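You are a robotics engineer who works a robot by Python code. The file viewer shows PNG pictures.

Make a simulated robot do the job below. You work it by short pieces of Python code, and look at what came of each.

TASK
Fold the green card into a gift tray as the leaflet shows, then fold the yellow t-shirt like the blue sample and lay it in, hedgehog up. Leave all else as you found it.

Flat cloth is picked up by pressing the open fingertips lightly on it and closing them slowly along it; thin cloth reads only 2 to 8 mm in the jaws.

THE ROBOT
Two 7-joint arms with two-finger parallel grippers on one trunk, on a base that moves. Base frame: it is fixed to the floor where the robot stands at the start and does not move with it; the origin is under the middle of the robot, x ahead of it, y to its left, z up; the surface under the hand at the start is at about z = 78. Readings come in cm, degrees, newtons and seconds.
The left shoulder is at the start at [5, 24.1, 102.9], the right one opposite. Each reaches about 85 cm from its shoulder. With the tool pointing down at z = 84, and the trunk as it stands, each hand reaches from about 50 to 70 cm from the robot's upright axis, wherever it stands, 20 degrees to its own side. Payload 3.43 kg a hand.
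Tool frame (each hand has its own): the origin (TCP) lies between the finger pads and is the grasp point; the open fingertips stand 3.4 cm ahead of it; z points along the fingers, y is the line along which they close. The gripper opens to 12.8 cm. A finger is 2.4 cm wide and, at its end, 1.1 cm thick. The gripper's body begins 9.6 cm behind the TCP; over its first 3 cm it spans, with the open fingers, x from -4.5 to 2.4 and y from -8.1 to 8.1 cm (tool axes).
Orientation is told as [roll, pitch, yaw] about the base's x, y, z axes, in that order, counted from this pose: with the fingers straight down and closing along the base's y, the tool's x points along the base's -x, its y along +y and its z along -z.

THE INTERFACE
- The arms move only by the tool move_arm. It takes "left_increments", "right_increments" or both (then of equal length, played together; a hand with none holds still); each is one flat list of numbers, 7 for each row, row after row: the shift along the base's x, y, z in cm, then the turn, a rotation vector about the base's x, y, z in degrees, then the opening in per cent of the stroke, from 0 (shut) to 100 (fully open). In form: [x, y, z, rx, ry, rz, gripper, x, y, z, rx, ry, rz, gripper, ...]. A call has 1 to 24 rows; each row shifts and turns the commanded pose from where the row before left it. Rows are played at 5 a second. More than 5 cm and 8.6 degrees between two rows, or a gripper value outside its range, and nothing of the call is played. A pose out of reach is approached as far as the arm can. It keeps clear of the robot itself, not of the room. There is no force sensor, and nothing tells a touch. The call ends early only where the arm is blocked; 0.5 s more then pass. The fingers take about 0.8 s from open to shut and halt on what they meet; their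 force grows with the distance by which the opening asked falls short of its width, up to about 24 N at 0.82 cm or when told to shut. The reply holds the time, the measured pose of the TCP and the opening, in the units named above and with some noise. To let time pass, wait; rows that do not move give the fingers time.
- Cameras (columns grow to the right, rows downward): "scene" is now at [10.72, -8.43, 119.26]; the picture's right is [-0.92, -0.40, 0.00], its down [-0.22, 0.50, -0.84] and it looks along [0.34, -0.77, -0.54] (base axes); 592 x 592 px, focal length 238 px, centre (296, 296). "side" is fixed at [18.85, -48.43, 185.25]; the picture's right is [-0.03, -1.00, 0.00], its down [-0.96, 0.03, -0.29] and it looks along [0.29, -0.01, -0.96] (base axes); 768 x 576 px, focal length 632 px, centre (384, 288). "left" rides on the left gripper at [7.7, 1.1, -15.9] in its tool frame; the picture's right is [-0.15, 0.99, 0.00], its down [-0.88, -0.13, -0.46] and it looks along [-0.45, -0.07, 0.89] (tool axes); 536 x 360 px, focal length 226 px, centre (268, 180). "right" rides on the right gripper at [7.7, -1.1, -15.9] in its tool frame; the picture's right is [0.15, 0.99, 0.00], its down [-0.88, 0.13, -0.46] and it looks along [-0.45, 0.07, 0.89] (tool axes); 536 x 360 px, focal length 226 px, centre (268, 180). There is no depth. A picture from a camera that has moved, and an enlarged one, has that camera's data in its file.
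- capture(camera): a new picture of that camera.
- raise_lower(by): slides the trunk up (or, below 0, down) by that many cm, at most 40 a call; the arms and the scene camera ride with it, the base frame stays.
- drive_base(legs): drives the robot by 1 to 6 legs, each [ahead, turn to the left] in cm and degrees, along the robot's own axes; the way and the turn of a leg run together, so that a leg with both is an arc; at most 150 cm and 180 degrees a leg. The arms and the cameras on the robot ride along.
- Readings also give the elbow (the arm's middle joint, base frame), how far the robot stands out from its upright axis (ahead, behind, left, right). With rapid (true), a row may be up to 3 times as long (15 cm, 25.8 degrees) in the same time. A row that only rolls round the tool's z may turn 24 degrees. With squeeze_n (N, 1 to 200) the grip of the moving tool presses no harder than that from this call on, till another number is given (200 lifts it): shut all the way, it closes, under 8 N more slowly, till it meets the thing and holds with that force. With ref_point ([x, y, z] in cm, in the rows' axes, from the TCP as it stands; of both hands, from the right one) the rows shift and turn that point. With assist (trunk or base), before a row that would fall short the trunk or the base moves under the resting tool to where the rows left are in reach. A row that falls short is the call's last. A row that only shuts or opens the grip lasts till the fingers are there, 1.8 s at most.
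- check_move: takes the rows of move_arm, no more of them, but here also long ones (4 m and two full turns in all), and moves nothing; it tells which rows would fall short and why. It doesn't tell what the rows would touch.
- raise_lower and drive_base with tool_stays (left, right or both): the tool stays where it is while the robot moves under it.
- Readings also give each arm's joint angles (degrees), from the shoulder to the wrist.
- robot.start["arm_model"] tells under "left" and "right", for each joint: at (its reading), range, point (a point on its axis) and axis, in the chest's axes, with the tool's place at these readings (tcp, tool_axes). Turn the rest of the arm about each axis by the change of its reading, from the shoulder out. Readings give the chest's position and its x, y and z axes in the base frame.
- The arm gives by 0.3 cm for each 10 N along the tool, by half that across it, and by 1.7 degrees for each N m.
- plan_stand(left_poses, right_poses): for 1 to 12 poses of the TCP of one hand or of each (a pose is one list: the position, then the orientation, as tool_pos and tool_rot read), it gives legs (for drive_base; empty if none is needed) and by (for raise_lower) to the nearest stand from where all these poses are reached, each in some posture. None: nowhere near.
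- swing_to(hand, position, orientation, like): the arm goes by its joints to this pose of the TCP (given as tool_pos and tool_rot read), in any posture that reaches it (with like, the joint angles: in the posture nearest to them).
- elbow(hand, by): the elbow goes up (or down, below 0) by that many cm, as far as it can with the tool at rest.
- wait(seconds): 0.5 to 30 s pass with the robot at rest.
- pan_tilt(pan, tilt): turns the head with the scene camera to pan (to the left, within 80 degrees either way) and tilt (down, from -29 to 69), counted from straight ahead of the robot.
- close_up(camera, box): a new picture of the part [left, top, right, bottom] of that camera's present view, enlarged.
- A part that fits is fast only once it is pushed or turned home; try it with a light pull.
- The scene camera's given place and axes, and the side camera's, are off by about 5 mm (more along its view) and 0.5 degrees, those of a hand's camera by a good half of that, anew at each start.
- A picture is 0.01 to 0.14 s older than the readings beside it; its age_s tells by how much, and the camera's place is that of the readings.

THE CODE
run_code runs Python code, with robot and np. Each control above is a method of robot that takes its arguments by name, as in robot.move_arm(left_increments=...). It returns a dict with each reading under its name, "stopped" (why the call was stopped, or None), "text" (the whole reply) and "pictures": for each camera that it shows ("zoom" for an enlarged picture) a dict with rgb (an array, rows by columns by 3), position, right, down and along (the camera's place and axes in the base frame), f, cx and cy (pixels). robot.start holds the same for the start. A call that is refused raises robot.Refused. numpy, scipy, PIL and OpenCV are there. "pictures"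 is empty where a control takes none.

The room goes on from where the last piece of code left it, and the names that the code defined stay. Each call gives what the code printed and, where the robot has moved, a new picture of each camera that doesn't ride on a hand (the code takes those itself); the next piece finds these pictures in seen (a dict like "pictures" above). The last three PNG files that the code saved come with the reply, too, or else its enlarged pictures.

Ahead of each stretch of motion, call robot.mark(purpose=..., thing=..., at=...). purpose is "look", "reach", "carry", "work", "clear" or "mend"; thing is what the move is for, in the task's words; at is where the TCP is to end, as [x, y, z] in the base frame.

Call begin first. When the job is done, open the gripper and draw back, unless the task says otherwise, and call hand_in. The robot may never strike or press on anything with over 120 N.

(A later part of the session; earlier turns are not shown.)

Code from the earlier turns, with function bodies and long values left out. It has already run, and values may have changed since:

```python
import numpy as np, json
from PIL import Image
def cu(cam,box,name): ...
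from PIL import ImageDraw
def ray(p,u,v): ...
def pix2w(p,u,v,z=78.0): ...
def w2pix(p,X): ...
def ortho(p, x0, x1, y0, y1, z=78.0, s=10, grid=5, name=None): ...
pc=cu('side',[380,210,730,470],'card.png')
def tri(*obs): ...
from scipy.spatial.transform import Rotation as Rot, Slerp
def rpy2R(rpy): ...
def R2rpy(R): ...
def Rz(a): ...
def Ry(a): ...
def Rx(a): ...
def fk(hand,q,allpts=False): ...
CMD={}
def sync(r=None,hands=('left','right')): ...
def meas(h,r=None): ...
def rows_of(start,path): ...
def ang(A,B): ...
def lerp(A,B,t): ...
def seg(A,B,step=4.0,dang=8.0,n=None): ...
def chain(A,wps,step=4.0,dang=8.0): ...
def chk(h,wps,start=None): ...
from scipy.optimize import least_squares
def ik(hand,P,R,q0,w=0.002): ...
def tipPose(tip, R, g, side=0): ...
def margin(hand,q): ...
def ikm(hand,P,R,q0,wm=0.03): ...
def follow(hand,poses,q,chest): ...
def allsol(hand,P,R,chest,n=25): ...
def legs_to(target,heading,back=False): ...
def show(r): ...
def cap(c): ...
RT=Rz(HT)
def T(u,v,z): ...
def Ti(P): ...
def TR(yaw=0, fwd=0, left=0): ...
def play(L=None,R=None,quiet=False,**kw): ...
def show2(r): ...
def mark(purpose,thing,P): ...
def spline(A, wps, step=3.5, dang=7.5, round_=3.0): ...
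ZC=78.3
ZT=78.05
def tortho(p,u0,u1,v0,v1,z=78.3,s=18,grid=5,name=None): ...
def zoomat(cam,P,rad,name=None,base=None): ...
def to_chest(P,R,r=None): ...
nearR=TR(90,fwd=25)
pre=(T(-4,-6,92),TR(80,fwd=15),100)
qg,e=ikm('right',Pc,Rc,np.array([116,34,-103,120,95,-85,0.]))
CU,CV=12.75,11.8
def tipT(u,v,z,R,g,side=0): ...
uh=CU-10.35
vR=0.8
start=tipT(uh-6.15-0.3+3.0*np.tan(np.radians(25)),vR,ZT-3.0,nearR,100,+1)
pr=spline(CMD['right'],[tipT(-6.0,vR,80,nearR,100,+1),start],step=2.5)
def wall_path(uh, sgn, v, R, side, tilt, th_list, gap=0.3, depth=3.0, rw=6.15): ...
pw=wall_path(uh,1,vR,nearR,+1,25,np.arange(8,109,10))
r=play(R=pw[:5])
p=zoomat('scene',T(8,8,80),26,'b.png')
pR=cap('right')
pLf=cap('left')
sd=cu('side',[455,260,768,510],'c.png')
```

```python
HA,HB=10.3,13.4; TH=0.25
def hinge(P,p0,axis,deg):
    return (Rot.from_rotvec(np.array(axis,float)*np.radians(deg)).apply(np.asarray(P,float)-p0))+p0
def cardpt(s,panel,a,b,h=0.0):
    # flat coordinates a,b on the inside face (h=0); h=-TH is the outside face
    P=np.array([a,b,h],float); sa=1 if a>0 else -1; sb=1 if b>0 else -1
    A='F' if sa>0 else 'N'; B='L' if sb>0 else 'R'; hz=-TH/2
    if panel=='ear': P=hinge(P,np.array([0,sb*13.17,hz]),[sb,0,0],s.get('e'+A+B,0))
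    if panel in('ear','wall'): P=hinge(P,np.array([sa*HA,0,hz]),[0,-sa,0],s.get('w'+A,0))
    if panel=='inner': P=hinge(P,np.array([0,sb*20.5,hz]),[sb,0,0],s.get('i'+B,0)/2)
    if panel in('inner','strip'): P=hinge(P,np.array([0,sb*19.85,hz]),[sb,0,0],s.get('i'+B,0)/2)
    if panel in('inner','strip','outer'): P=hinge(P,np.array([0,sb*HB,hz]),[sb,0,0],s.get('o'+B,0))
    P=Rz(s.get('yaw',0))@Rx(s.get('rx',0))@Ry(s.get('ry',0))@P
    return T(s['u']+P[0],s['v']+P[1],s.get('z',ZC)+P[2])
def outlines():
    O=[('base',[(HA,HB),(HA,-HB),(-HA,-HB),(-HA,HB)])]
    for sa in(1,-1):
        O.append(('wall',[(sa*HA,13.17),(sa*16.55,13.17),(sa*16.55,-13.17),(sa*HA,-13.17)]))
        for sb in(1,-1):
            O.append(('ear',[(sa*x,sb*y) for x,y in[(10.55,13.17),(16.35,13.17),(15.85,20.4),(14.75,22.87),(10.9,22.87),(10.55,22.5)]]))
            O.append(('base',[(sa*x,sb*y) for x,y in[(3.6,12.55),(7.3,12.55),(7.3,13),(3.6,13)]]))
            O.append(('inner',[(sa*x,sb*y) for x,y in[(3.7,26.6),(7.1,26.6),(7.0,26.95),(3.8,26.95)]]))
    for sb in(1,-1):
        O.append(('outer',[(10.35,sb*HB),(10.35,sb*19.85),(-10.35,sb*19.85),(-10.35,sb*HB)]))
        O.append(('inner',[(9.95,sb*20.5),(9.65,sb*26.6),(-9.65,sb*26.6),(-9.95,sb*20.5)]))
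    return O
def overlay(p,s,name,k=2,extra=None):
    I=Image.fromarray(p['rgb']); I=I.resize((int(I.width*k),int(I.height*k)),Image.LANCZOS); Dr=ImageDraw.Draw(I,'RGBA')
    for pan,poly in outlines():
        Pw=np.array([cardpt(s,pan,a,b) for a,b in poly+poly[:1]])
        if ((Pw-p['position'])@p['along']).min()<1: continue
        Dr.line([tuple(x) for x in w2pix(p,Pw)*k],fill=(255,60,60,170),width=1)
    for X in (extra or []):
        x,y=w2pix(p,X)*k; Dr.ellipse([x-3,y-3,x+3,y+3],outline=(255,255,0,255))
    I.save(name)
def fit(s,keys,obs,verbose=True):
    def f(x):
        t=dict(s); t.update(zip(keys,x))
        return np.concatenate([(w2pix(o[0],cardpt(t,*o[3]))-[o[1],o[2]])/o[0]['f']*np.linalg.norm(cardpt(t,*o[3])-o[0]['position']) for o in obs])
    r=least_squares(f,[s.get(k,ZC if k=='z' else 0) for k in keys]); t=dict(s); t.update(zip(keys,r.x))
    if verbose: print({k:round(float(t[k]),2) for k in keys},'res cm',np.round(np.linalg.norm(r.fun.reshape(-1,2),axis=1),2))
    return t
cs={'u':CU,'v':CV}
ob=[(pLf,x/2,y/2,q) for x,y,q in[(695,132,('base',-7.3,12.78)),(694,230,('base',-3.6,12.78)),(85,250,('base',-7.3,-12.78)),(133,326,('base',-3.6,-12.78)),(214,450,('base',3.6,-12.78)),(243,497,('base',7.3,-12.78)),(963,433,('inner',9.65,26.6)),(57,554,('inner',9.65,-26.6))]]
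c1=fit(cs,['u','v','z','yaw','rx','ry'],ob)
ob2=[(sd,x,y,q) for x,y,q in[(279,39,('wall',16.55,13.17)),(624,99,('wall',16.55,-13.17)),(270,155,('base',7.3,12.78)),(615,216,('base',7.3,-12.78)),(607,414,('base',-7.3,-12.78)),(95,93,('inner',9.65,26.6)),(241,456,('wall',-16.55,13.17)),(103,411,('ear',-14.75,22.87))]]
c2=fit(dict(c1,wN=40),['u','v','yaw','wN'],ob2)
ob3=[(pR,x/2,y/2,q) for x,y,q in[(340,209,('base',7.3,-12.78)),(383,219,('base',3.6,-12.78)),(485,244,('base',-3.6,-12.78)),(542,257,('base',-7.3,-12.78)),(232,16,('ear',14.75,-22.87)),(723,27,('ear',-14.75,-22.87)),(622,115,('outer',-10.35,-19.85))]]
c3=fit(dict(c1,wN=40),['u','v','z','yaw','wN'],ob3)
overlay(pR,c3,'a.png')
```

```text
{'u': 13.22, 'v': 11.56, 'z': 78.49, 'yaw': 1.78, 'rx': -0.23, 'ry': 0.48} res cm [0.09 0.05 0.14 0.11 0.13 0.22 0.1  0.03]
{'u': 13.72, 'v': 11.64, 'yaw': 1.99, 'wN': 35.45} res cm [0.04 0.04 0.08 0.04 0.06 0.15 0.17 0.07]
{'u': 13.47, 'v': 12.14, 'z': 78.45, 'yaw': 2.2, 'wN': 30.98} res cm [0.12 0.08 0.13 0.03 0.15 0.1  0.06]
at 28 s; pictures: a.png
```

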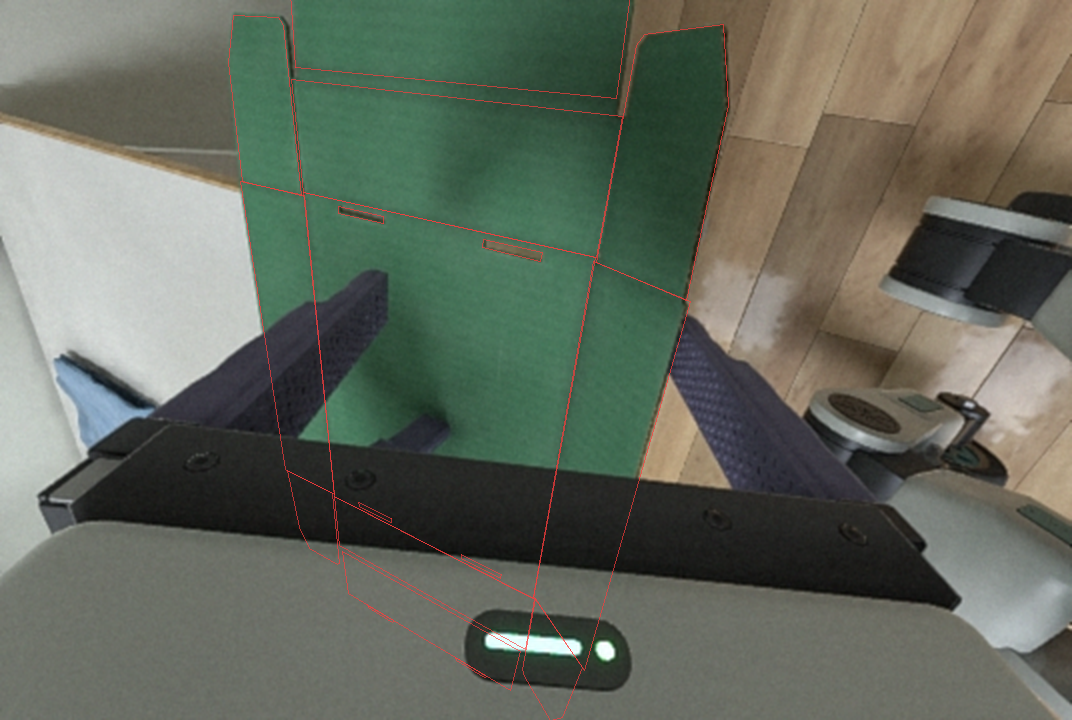

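```python
uh=3.35
def wall_path2(uh,sgn,v,R,side,tilt,th_list,d=1.5,rw=6.2,rtip=None):
    out=[]; t=np.radians(tilt)
    for th in th_list:
        a=np.radians(th)
        if th<=90-tilt: s=-rw*np.cos(a)+d*np.sin(t); z=78.18+rw*np.sin(a)-d*np.cos(t)
        else: rr=rtip or rw-d; s=-rr*np.cos(a); z=78.18+rr*np.sin(a)
        s-=0.12*np.sin(a); z-=0.12*np.cos(a)
        out.append(tipT(uh+sgn*s,v,z,R,100,side))
    return out
pw=wall_path2(uh,1,vR,nearR,+1,25,[42,50,58,65,74,83,92,101,110])
print(Ti(CMD['right'][0]),[Ti(x[0]) for x in pw[:3]])
Lp=[(T(12.1,17.0,80.9),TR(),60)]
r=play(L=Lp,R=[CMD['right']]+pw)
pR=cap('right'); overlay(pR,dict(c3,wN=110),'a.png')
```

```text
[ 3.53  0.8  86.36] [array([ 3.66,  0.8 , 86.67]), array([ 4.27,  0.8 , 87.28]), array([ 4.96,  0.8 , 87.8 ])]
t 30.7 stopped None base [-18.28, -75.52, -18.1] chest z 102.78
  left uvz [12.25 17.01 81.7 ] rot [ 0.  -0.7  0.1] w 7.73 cmd-meas [-0.15 -0.01 -0.8 ] dang 0.7 [  90   21  -86   82  -91   94 -116]
  right uvz [ 8.9   0.78 88.64] rot [-24.2  -0.1  90.3] w 12.79 cmd-meas [ 0.31  0.02 -0.22] dang 0.9 [ 111   29 -100  110   84  -78  -12]
at 31 s; pictures: scene, side, a.png
```

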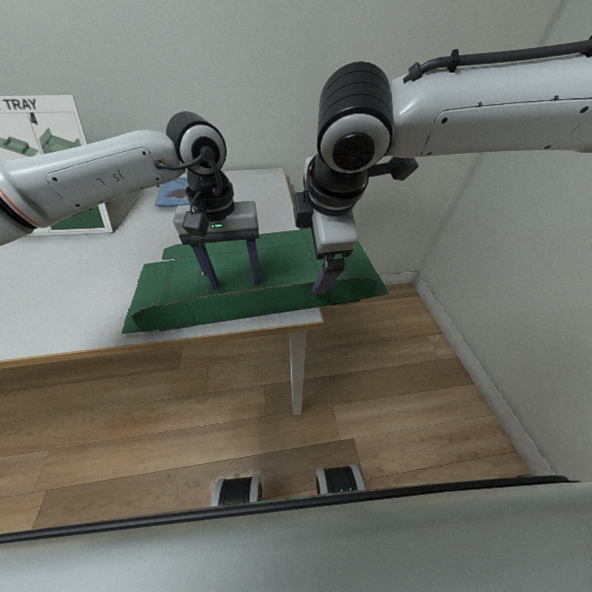

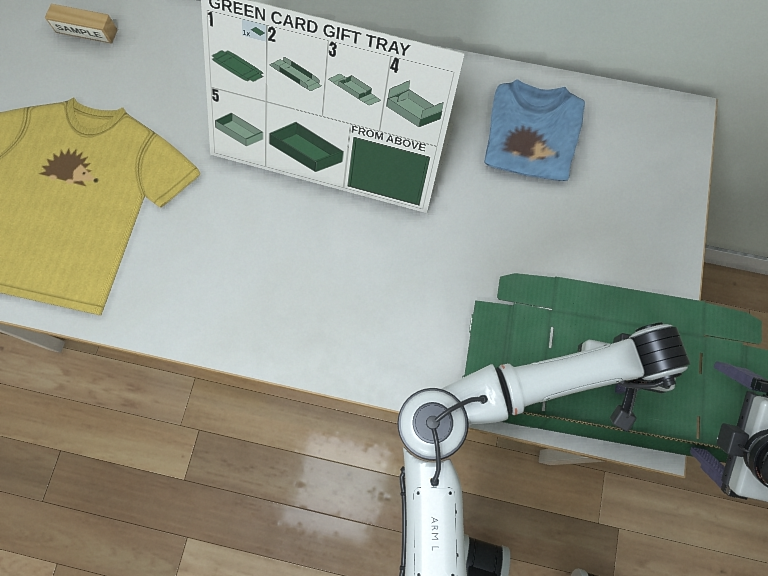

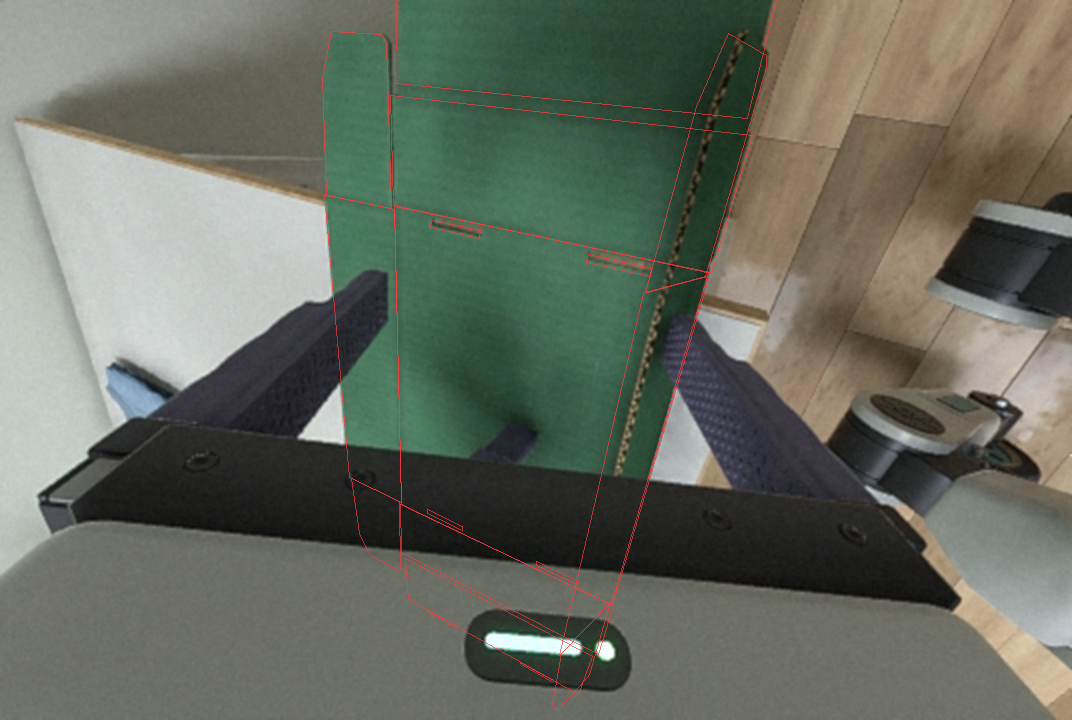

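```python
def fitline(p,pts,s,key,panel,ab0,ab1,h=-TH/2):
    # fit one hinge angle so that the model edge passes through the picked pixels
    def f(x):
        t=dict(s); t[key]=x[0]; A=w2pix(p,cardpt(t,panel,*ab0,h)); B=w2pix(p,cardpt(t,panel,*ab1,h)); n=np.array([B[1]-A[1],A[0]-B[0]]); n/=np.linalg.norm(n)
        return [(np.array(q)-A)@n for q in pts]
    r=least_squares(f,[s.get(key,0)]); print(key,r.x,r.fun); return float(r.x[0])
ob3=[(pR,x/2,y/2,q) for x,y,q in[(431,221,('base',7.3,-12.78)),(480,232,('base',3.6,-12.78)),(588,256,('base',-3.6,-12.78)),(650,270,('base',-7.3,-12.78)),(331,32,('ear',14.75,-22.87))]]
c3=fit(dict(c3,z=ZC,rx=0,ry=0),['u','v','yaw'],ob3)
fitline(pR,[(664/2,296/2),(618/2,475/2)],dict(c3,wN=105),'wN','wall',(-16.55,-13.17),(-16.55,13.17))
p_at=pR
pb=wall_path2(uh,1,vR,nearR,+1,25,[98,86,74])
r=play(R=pb)
pR=cap('right'); overlay(pR,dict(c3,wN=80),'a.png')
```

```text
{'u': 13.55, 'v': 12.07, 'yaw': 2.34} res cm [0.09 0.05 0.05 0.06 0.06]
wN [102.38] [ 0.23 -0.28]
t 31.9 stopped None base [-18.28, -75.52, -18.1] chest z 102.81
  left uvz [12.25 17.01 81.69] rot [ 0.  -0.6  0.1] w 7.73 cmd-meas [-0.15 -0.01 -0.79] dang 0.6 [  90   21  -86   82  -91   94 -116]
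  right uvz [ 6.21  0.73 88.49] rot [-25.   -0.1  90.2] w 12.79 cmd-meas [ 0.1   0.07 -0.04] dang 0.2 [ 113   31 -101  117   83  -79   -7]
at 32 s; pictures: scene, side, a.png
```

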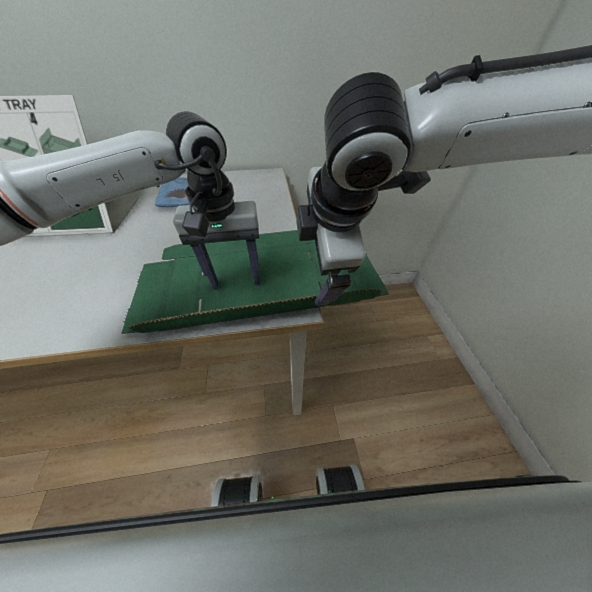

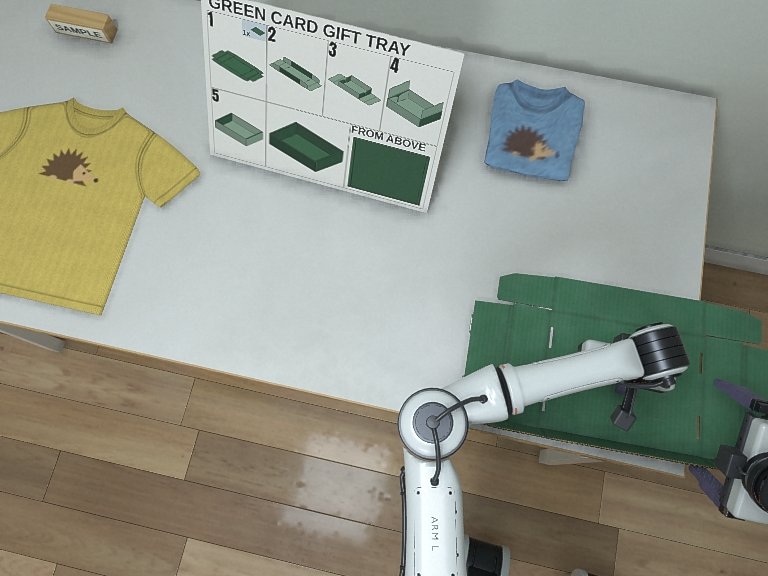

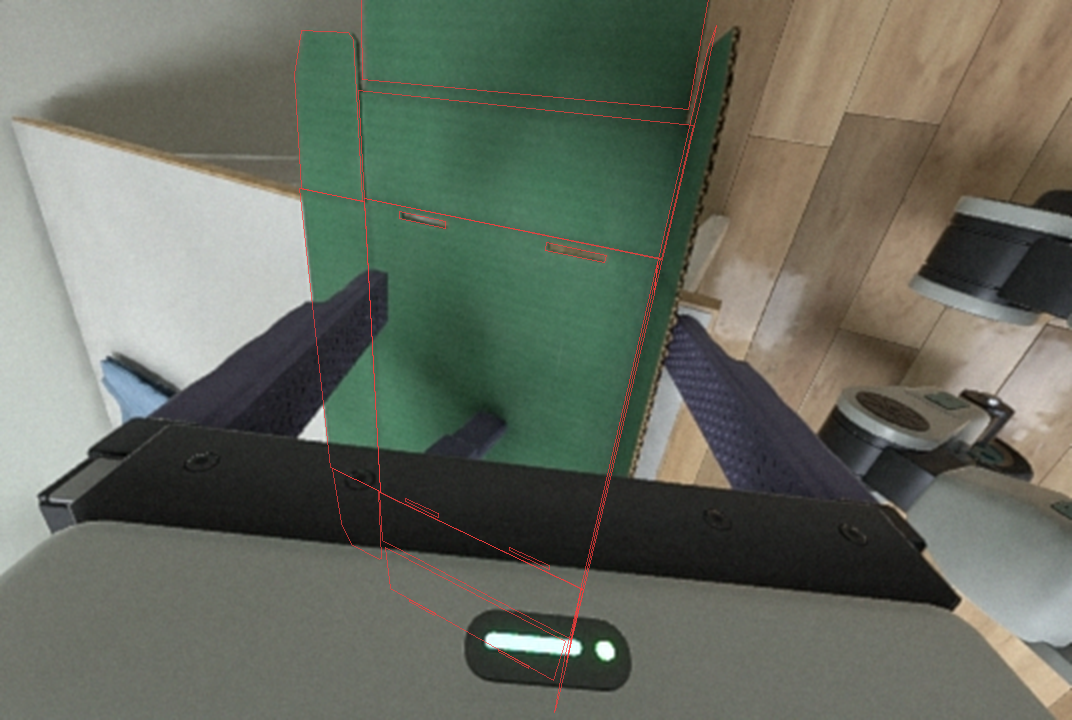

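```python
fitline(pR,[(678/2,300/2),(633/2,475/2)],dict(c3,wN=70),'wN','wall',(-16.55,-13.17),(-16.55,13.17))
pw=wall_path2(uh,1,vR,nearR,+1,25,[86,98,110,120,129,138,138],rtip=4.9)
r=play(R=pw)
p_at=cap('right'); overlay(p_at,dict(c3,wN=130),'b.png')
pb=wall_path2(uh,1,vR,nearR,+1,25,[124,110,96,83],rtip=4.9)
r=play(R=pb)
pR=cap('right'); overlay(pR,dict(c3,wN=85),'a.png')
```

```text
wN [71.8] [-0.29  0.35]
t 33.4 stopped None base [-18.28, -75.52, -18.1] chest z 102.81
  left uvz [12.24 17.01 81.7 ] rot [ 0.  -0.7  0.1] w 7.73 cmd-meas [-0.14 -0.01 -0.8 ] dang 0.7 [  90   21  -86   82  -91   94 -116]
  right uvz [11.12  0.86 87.66] rot [-24.5  -0.5  90.1] w 12.79 cmd-meas [ 0.16 -0.06 -0.33] dang 0.7 [ 109   28 -101  106   82  -76  -14]
t 35.5 stopped None base [-18.28, -75.52, -18.1] chest z 102.96
  left uvz [12.23 17.   81.7 ] rot [-0.  -0.7 -0. ] w 7.73 cmd-meas [-0.13 -0.   -0.8 ] dang 0.7 [  90   21  -86   82  -91   94 -116]
  right uvz [ 6.96  0.79 88.8 ] rot [-24.9  -0.1  90.2] w 12.79 cmd-meas [0.03 0.01 0.02] dang 0.2 [ 112   30 -100  115   83  -79   -8]
at 36 s; pictures: scene, side, b.png, a.png
```

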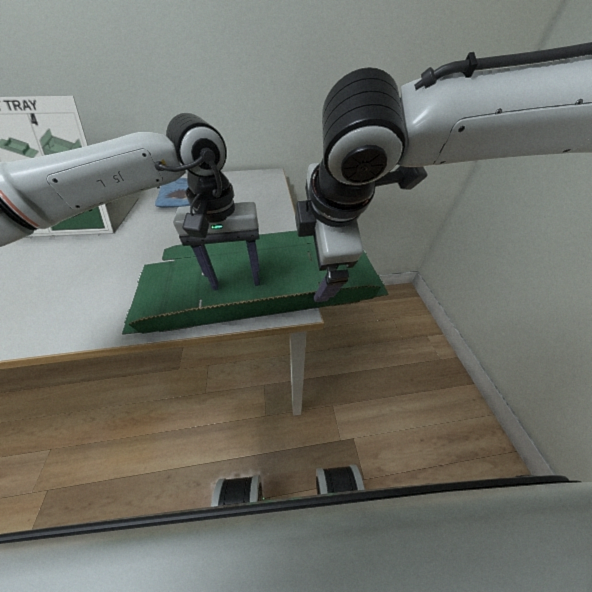

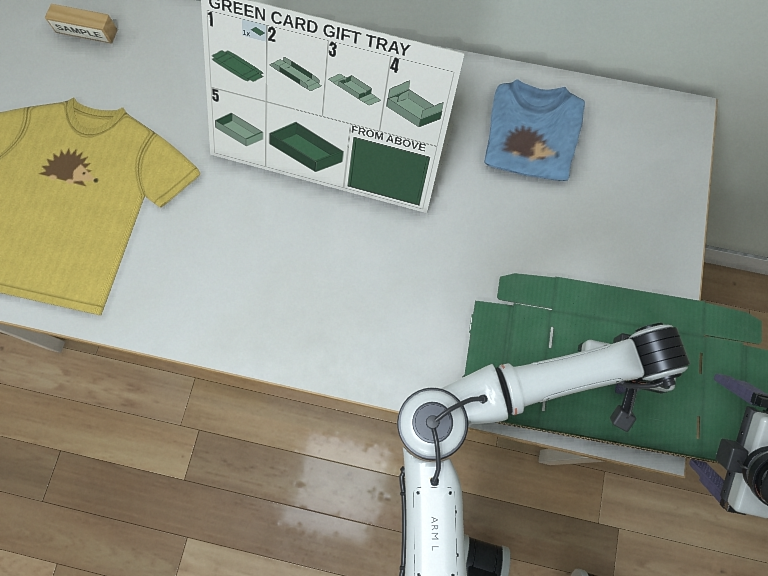

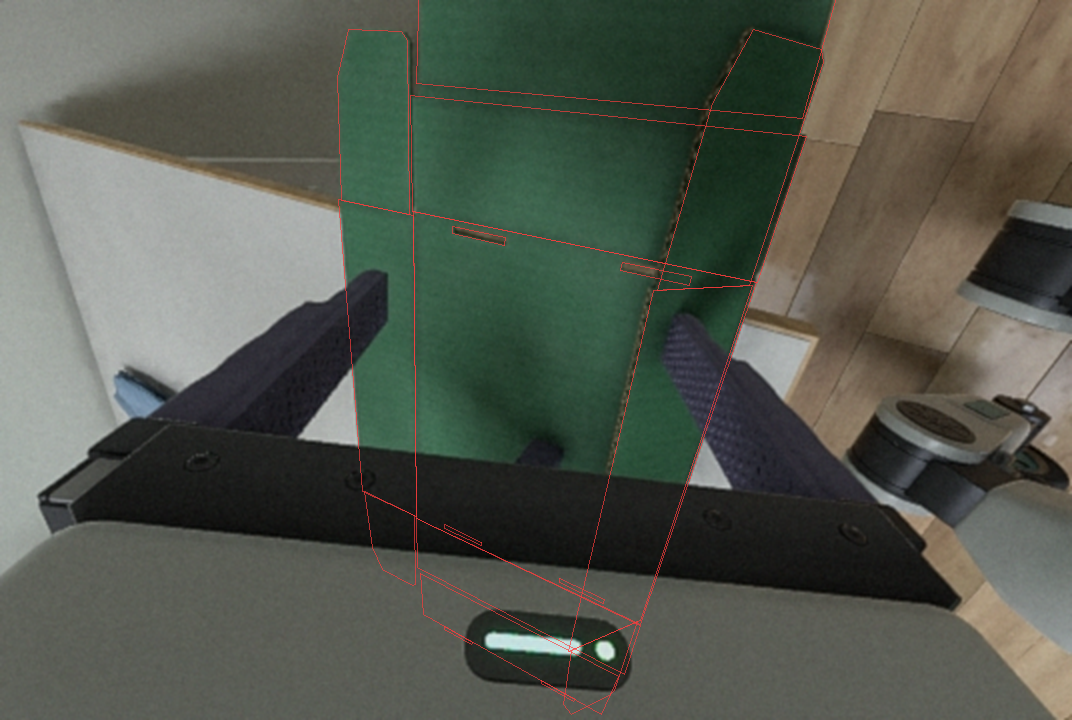

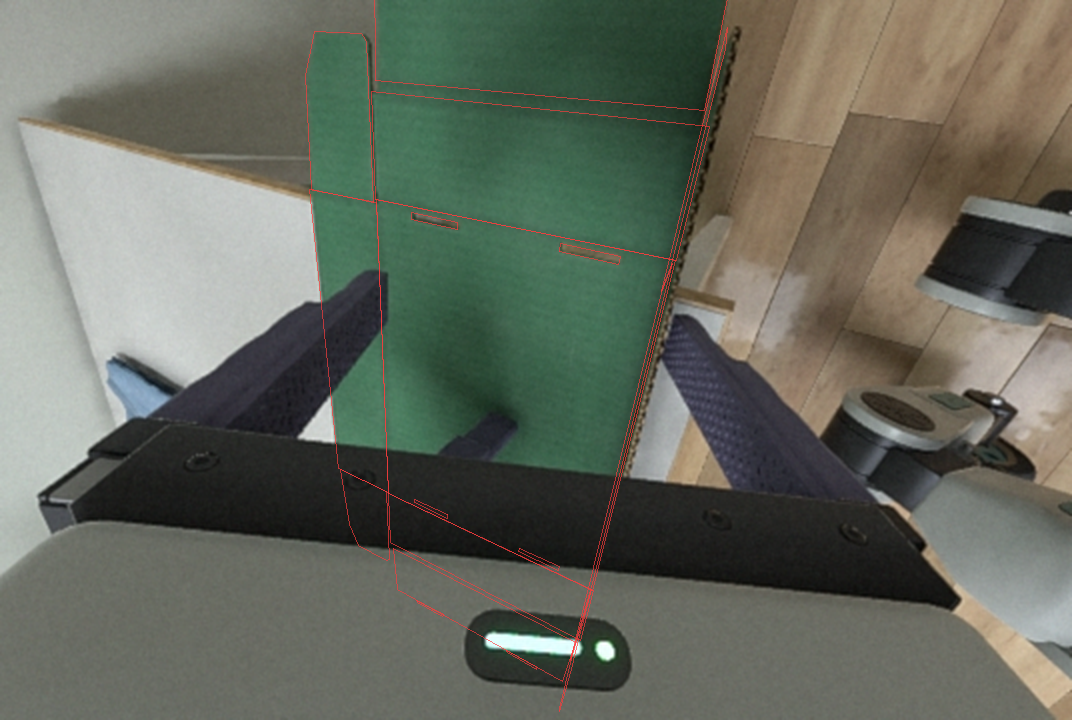

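```python
fitline(p_at,[(652/2,290/2),(609/2,475/2)],dict(c3,wN=130),'wN','wall',(-16.55,-13.17),(-16.55,13.17))
fitline(pR,[(675/2,295/2),(627/2,475/2)],dict(c3,wN=80),'wN','wall',(-16.55,-13.17),(-16.55,13.17))
p=cu('right',[305,130,385,210],'a.png')
p=cu('side',[670,430,740,490],'b.png')
r=robot.capture(camera='right'); print(r['text'], r.keys())
```

```text
wN [132.14] [-0.03  0.04]
wN [81.03] [ 0.31 -0.38]
taken dict_keys(['stopped', 'text', 'taken', 'pictures'])
at 36 s; pictures: a.png, b.png
```

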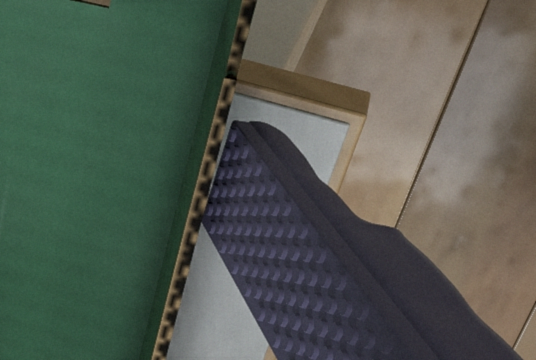

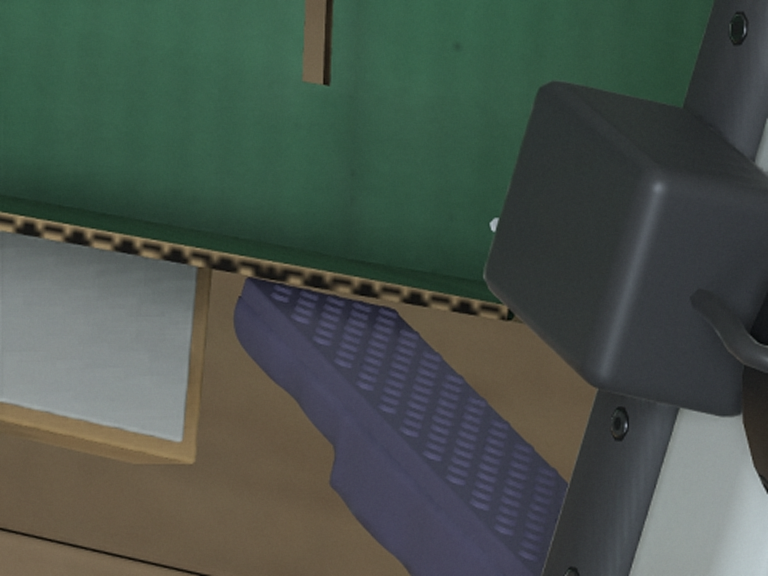

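```python
pw=wall_path2(uh,1,vR,nearR,+1,25,[97,111,124,136,147,147],rtip=4.9)
r=play(R=pw)
p_at=cap('right')
pb=wall_path2(uh,1,vR,nearR,+1,25,[132,114,96],rtip=4.9)+[tipT(1.7,vR,84.0,nearR,100,+1),tipT(1.3,vR,86.2,nearR,100,+1)]
mark('clear','green card, near long wall',pb[-1][0])
r=play(R=pb)
pR=cap('right'); overlay(p_at,dict(c3,wN=141),'b.png'); overlay(pR,dict(c3,wN=88),'a.png')
```

```text
t 36.9 stopped None base [-18.29, -75.51, -18.1] chest z 102.98
  left uvz [12.23 17.   81.7 ] rot [ 0.  -0.7  0.1] w 7.73 cmd-meas [-0.13 -0.   -0.8 ] dang 0.7 [  90   21  -86   82  -91   94 -116]
  right uvz [11.55  0.94 87.24] rot [-24.2  -0.4  90.2] w 12.79 cmd-meas [ 0.21 -0.14 -0.5 ] dang 0.9 [ 108   28 -101  104   82  -76  -15]
t 38.8 stopped None base [-18.28, -75.52, -18.1] chest z 102.78
  left uvz [12.24 17.01 81.69] rot [ 0.  -0.5  0.1] w 7.73 cmd-meas [-0.14 -0.01 -0.79] dang 0.5 [  90   21  -86   82  -91   94 -116]
  right uvz [ 5.68  0.81 92.02] rot [-25.1  -0.2  90.1] w 12.79 cmd-meas [-0.02 -0.01 -0.03] dang 0.2 [116  31 -97 116  88 -82  -8]
at 39 s; pictures: scene, side, b.png, a.png
```

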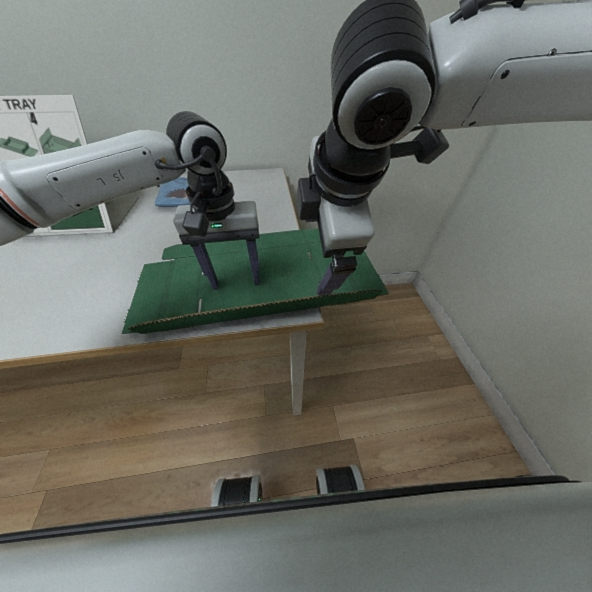

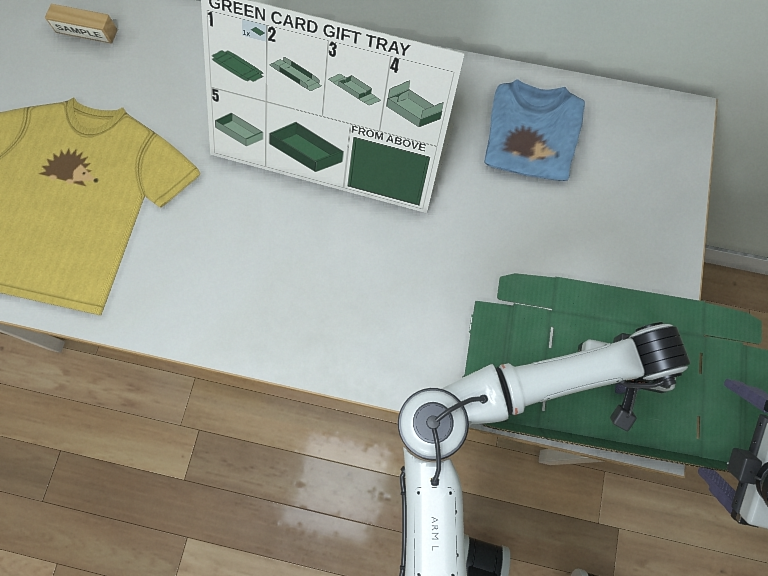

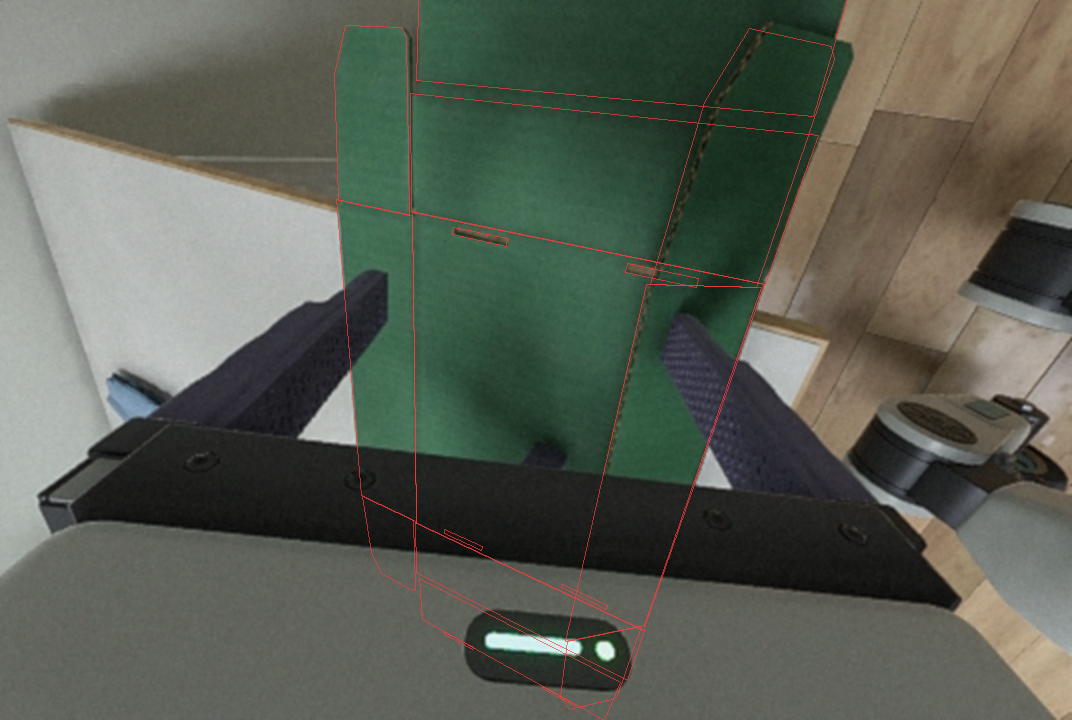

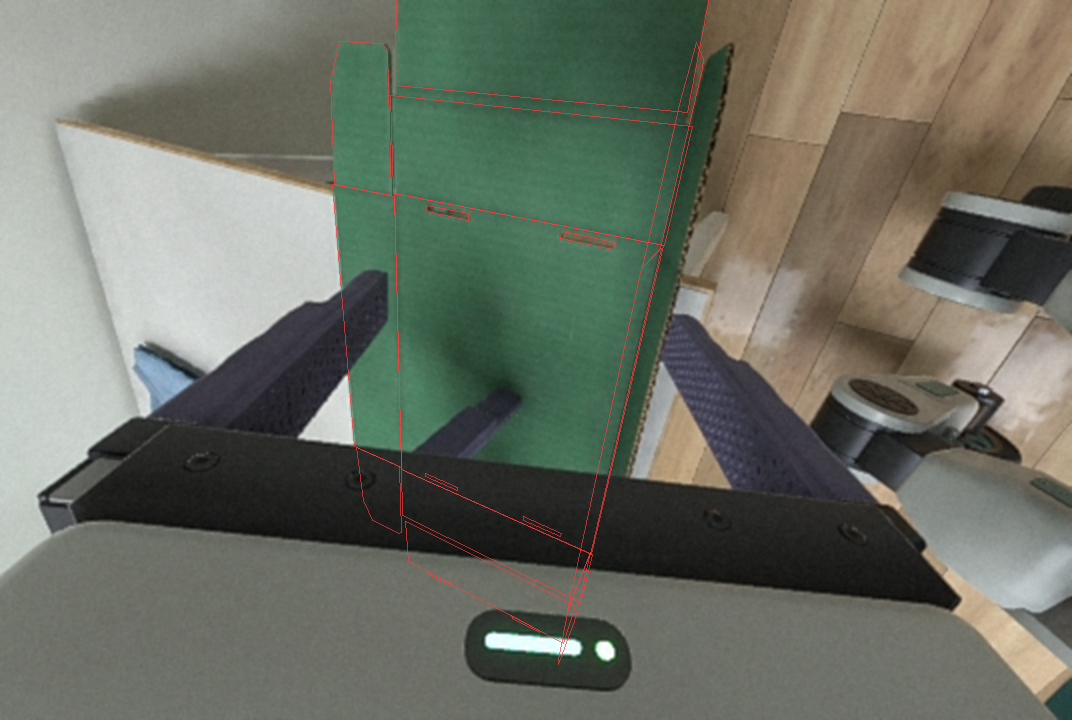

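```python
fitline(p_at,[(654/2,285/2),(609/2,475/2)],dict(c3,wN=138),'wN','wall',(-16.55,-13.17),(-16.55,13.17))
fitline(pR,[(682/2,272/2),(630/2,475/2)],dict(c3,wN=70),'wN','wall',(-16.55,-13.17),(-16.55,13.17))
def arcpose(uh,sgn,v,th,tilt,rr=4.9,side=None,g=100,lean=0):
    a=np.radians(th); s=-rr*np.cos(a)-0.15*np.sin(a); z=78.18+rr*np.sin(a)-0.15*np.cos(a)
    return tipT(uh+sgn*s,v,z,TR(90,fwd=sgn*tilt,left=lean),g,sgn if side is None else side)
def force(h,r=None):
    P,Rm=meas(h,r); d=Rm.T@(P-CMD[h][0]); F=Rm@(d/np.array([0.015,0.015,0.03])); return RT.T@F
pw=[tipT(0.0,vR,84.6,nearR,100,1)]+[arcpose(uh,1,vR,th,t) for th,t in[(62,25),(80,25),(97,23),(112,20),(126,17),(138,13),(147,10)]]
mark('work','green card, near long wall',arcpose(uh,1,vR,165,8)[0])
r=play(R=pw); print(force('right'))
r=play(R=[arcpose(uh,1,vR,156,9)]); print(force('right'))
p_at=cap('right'); overlay(p_at,dict(c3,wN=147),'b.png')
```

```text
wN [136.91] [ 0.06 -0.07]
wN [71.35] [-0.1   0.13]
t 40.9 stopped None base [-18.28, -75.52, -18.1] chest z 102.81
  left uvz [12.22 17.   81.69] rot [ 0.  -0.7  0.1] w 7.73 cmd-meas [-0.12 -0.   -0.79] dang 0.7 [  90   21  -86   82  -91   94 -116]
  right uvz [12.88  0.93 85.85] rot [-9.1 -0.3 90.2] w 12.79 cmd-meas [ 0.21 -0.13 -0.42] dang 1.0 [104  22 -99  86  96 -83 -30]
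[-11.92   9.    13.12]
t 41.7 stopped None base [-18.29, -75.52, -18.1] chest z 102.95
  left uvz [12.22 17.01 81.7 ] rot [ 0.  -0.8  0.1] w 7.73 cmd-meas [-0.12 -0.01 -0.8 ] dang 0.8 [  90   21  -86   82  -91   94 -116]
  right uvz [13.31  0.94 85.33] rot [-7.4 -0.4 90.2] w 12.79 cmd-meas [ 0.25 -0.14 -0.66] dang 1.7 [ 104   20 -100   82   98  -83  -33]
[-13.5    9.64  21.37]
at 42 s; pictures: scene, side, b.png
```

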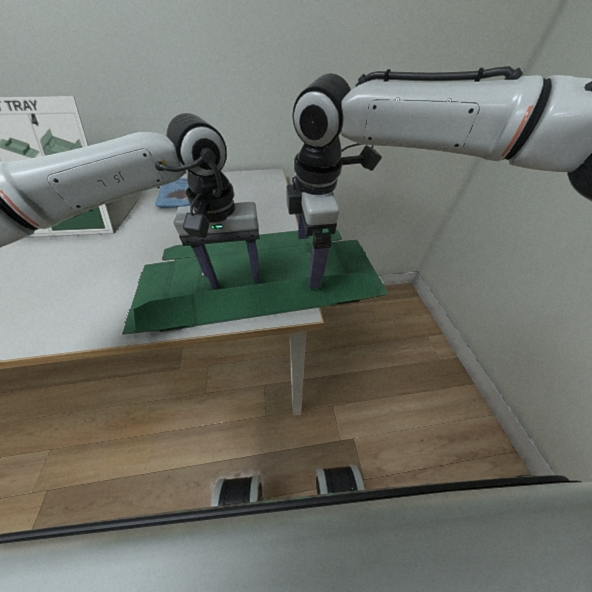

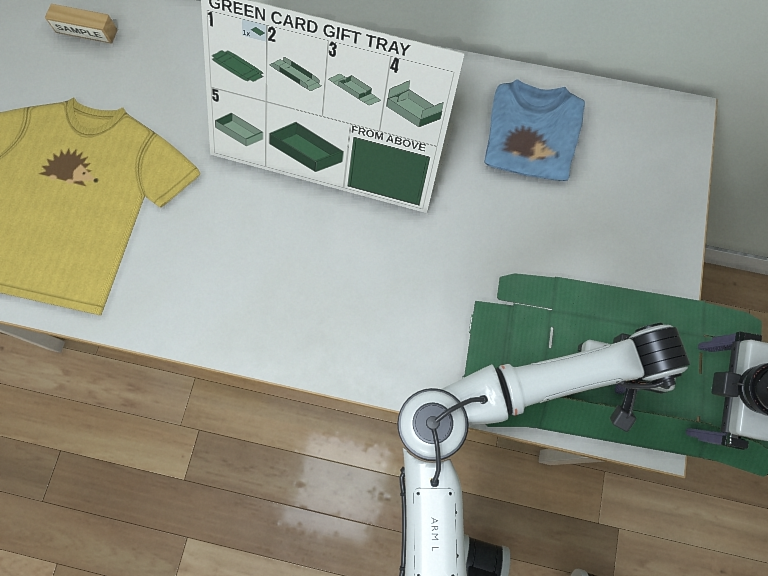

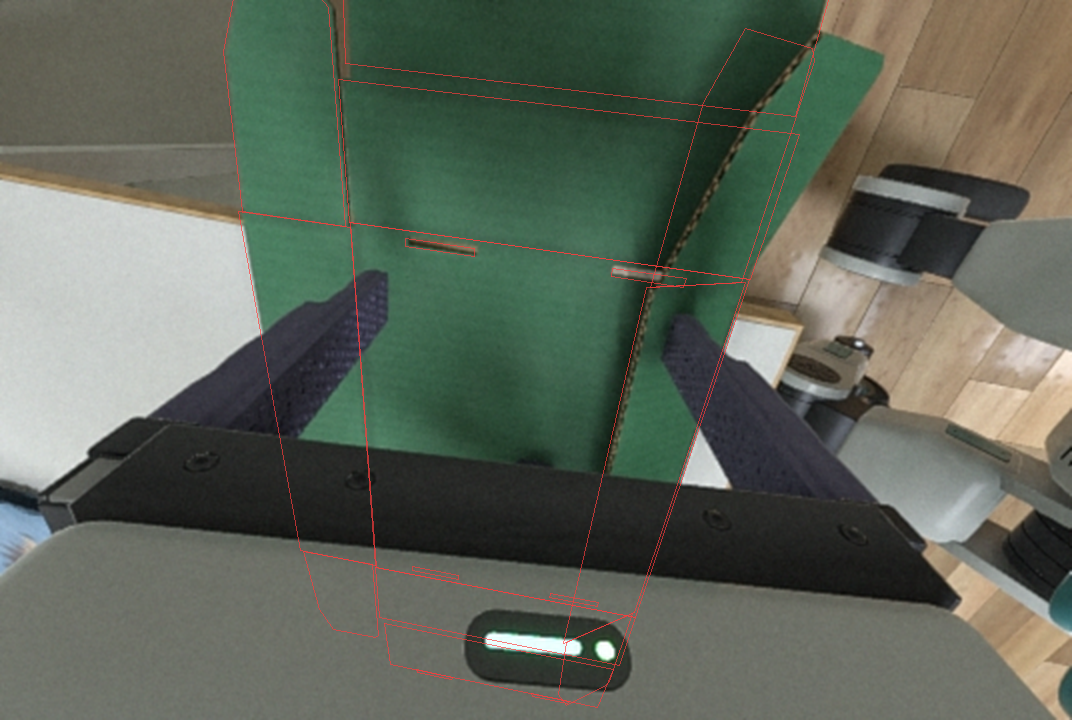

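```python
fitline(p_at,[(654/2,287/2),(610/2,472/2)],dict(c3,wN=142),'wN','wall',(-16.55,-13.17),(-16.55,13.17))
for s_ in (2,4):
    r=robot.wait(seconds=s_); show2(r); print(force('right'))
p_at2=cap('right'); overlay(p_at2,dict(c3,wN=143,eNR=-17),'b.png')
```

```text
wN [143.92] [-0.09  0.11]
t 44.8 stopped None base [-18.28, -75.52, -18.1] chest z 102.93
  left uvz [12.22 17.01 81.7 ] rot [ 0.  -0.7  0.1] w 7.73 cmd-meas [-0.12 -0.01 -0.8 ] dang 0.7 [  90   21  -86   82  -91   94 -116]
  right uvz [13.39  0.93 85.23] rot [-7.8 -0.4 90.1] w 12.79 cmd-meas [ 0.16 -0.13 -0.56] dang 1.3 [ 104   21 -100   83   97  -82  -32]
[-8.17  9.01 18.34]
t 48.8 stopped None base [-18.28, -75.52, -18.1] chest z 102.93
  left uvz [12.22 17.01 81.69] rot [-0.  -0.7  0.2] w 7.73 cmd-meas [-0.12 -0.01 -0.79] dang 0.7 [  90   21  -86   82  -91   94 -116]
  right uvz [13.41  0.92 85.21] rot [-7.9 -0.4 90.1] w 12.79 cmd-meas [ 0.15 -0.12 -0.54] dang 1.2 [ 104   21 -100   83   97  -82  -32]
[-7.26  7.88 17.72]
at 49 s; pictures: scene, side, b.png
```

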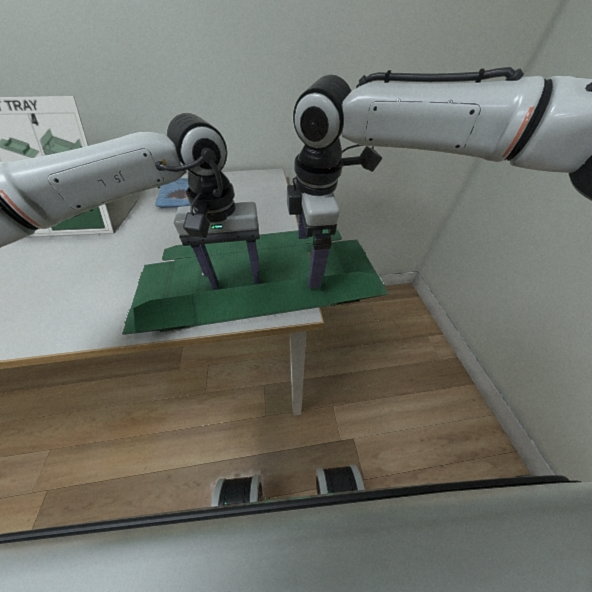

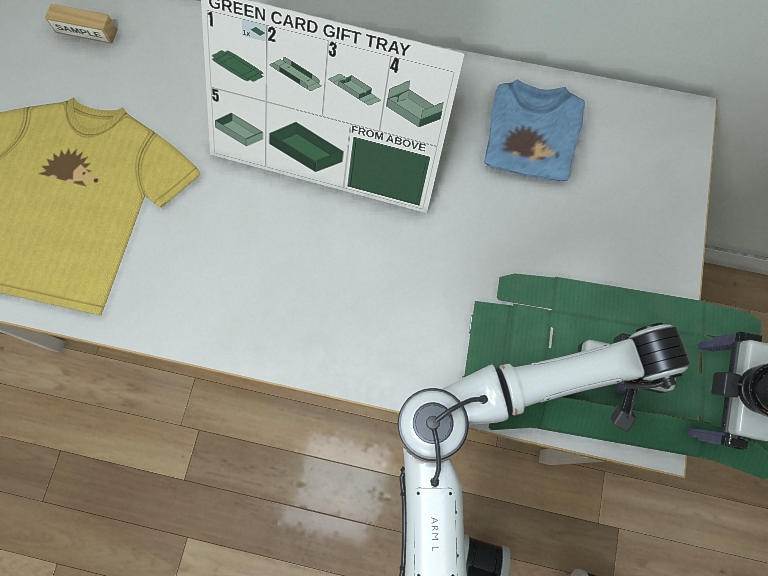

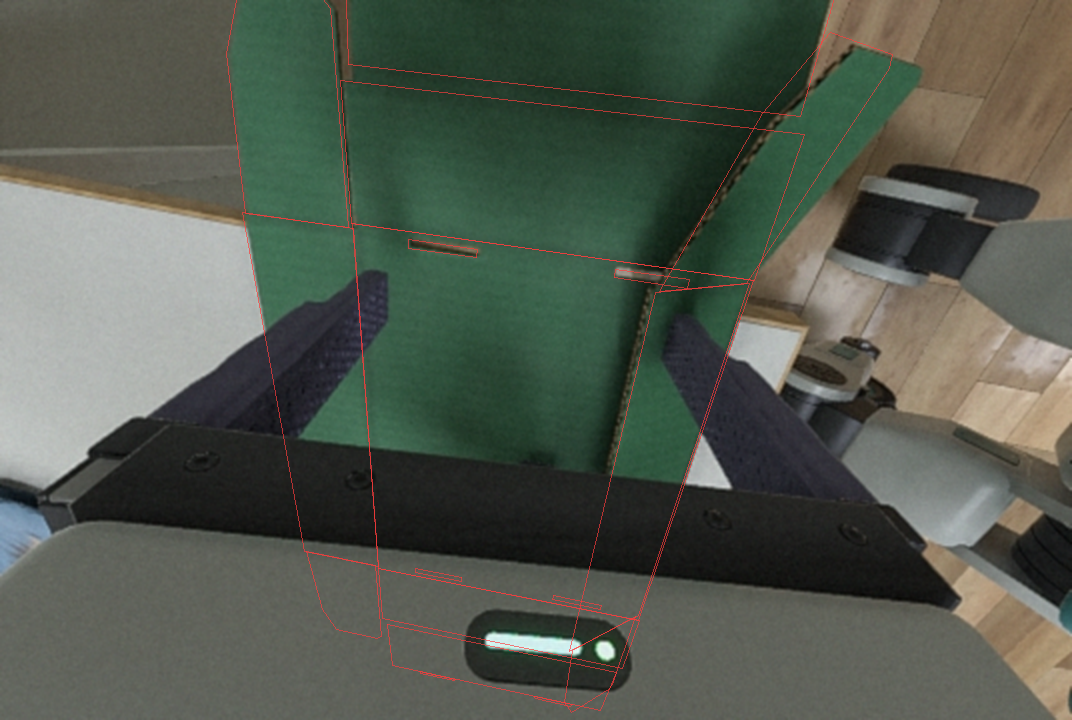

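```python
pb=[arcpose(uh,1,vR,th,t) for th,t in[(142,8),(126,8),(110,8),(94,8)]]+[tipT(2.0,vR,84.2,TR(90,fwd=8),100,1),tipT(1.8,vR,86.4,TR(90,fwd=6),100,1)]
mark('clear','green card, near long wall',pb[-1][0])
r=play(R=pb)
pR=cap('right'); overlay(pR,dict(c3,wN=80),'a.png')
```

```text
t 50.3 stopped None base [-18.28, -75.52, -18.1] chest z 102.85
  left uvz [12.22 17.   81.69] rot [ 0.  -0.5  0.2] w 7.73 cmd-meas [-0.12 -0.   -0.79] dang 0.5 [  90   21  -86   82  -91   94 -116]
  right uvz [ 7.8   0.84 90.46] rot [-6.2  0.  90. ] w 12.79 cmd-meas [ 0.01 -0.04 -0.01] dang 0.2 [111  25 -97  94 103 -88 -26]
at 50 s; pictures: scene, side, a.png
```

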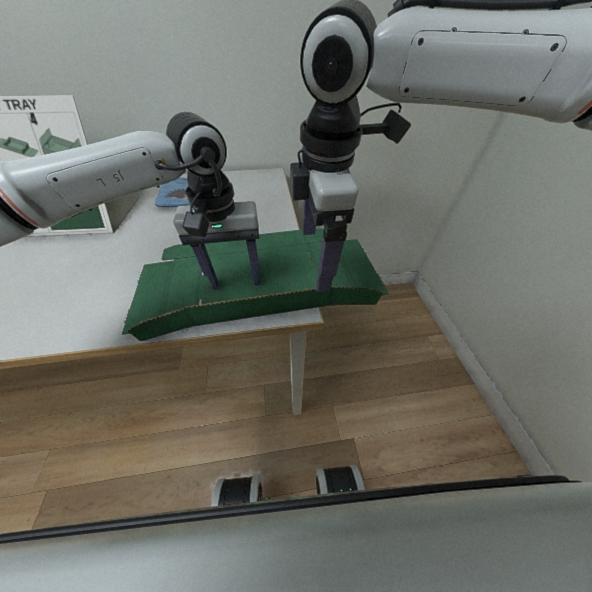

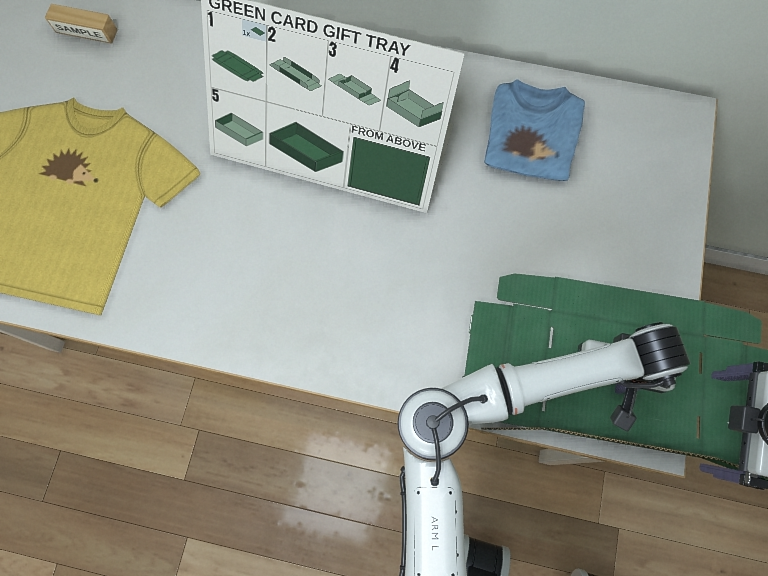

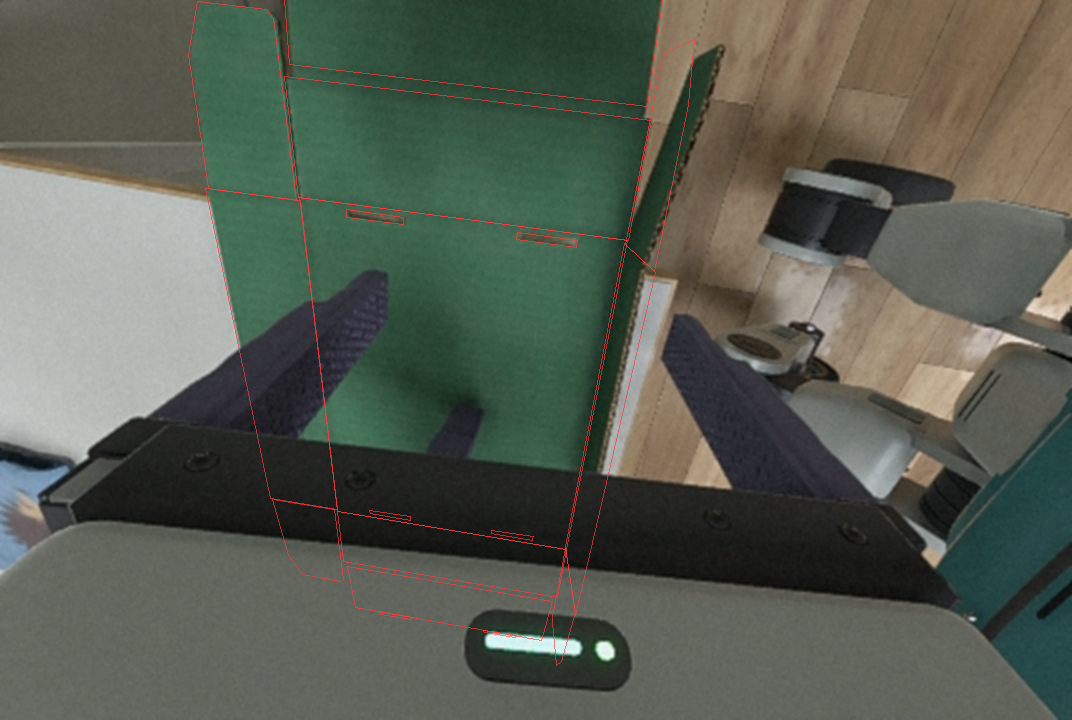

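```python
wN=fitline(pR,[(646/2,268/2),(602/2,472/2)],dict(c3,wN=85),'wN','wall',(-16.55,-13.17),(-16.55,13.17))
cs={'u':13.4,'v':11.8,'yaw':2.2,'wN':wN,'eNR':-12,'eNL':-12}
def cxy(s,a,b,z):
    P=Rz(s.get('yaw',0))@np.array([a,b,0.]); return T(s['u']+P[0],s['v']+P[1],z)
RL=TR(2)
P1=cxy(cs,3.3,5.0,0); hop=[(T(12.2,17,82.0),TR(),60),((T(12.2,17,0)+P1)/2+[0,0,82.6],TR(1),85),(P1+[0,0,82.4],RL,94),(P1+[0,0,81.9],RL,94),(P1+[0,0,81.4],RL,94),(P1+[0,0,81.4],RL,94)]
cs2=dict(cs,u=7.3,v=10.2); P2=cxy(cs2,3.3,5.0,81.4)
pl=hop+seg(hop[-1],(P2,RL,94),1.3)
farR=TR(92,fwd=-20)
pr=spline(CMD['right'],[tipT(19,-3.5,85.5,TR(92,fwd=-12),100,-1)],step=1.2)
pr=seg(CMD['right'],(T(13.5,-3.0,90.5),TR(92,fwd=-12),100),n=len(pl))
print(chk('left',pl),chk('right',pr))
mark('work','green card',pl[-1][0])
r=play(L=pl,R=pr)
pR=cap('right'); overlay(pR,cs2,'a.png',extra=[T(0,0,ZT),T(24,0,ZT),T(30,0,ZT)])
```

```text
wN [85.45] [-0.3   0.38]
every row is in reach every row is in reach
t 53.0 stopped None base [-18.28, -75.52, -18.1] chest z 102.86
  left uvz [10.48 15.44 81.71] rot [ 0.  -0.5  2.1] w 12.0 cmd-meas [-0.07 -0.11 -0.31] dang 0.5 [  90   20  -86   85  -91   94 -110]
  right uvz [13.45 -2.91 90.41] rot [11.8 -0.5 91.8] w 12.79 cmd-meas [ 0.05 -0.09  0.09] dang 0.3 [ 104   14  -97   55  111 -105  -53]
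at 53 s; pictures: scene, side, a.png
```

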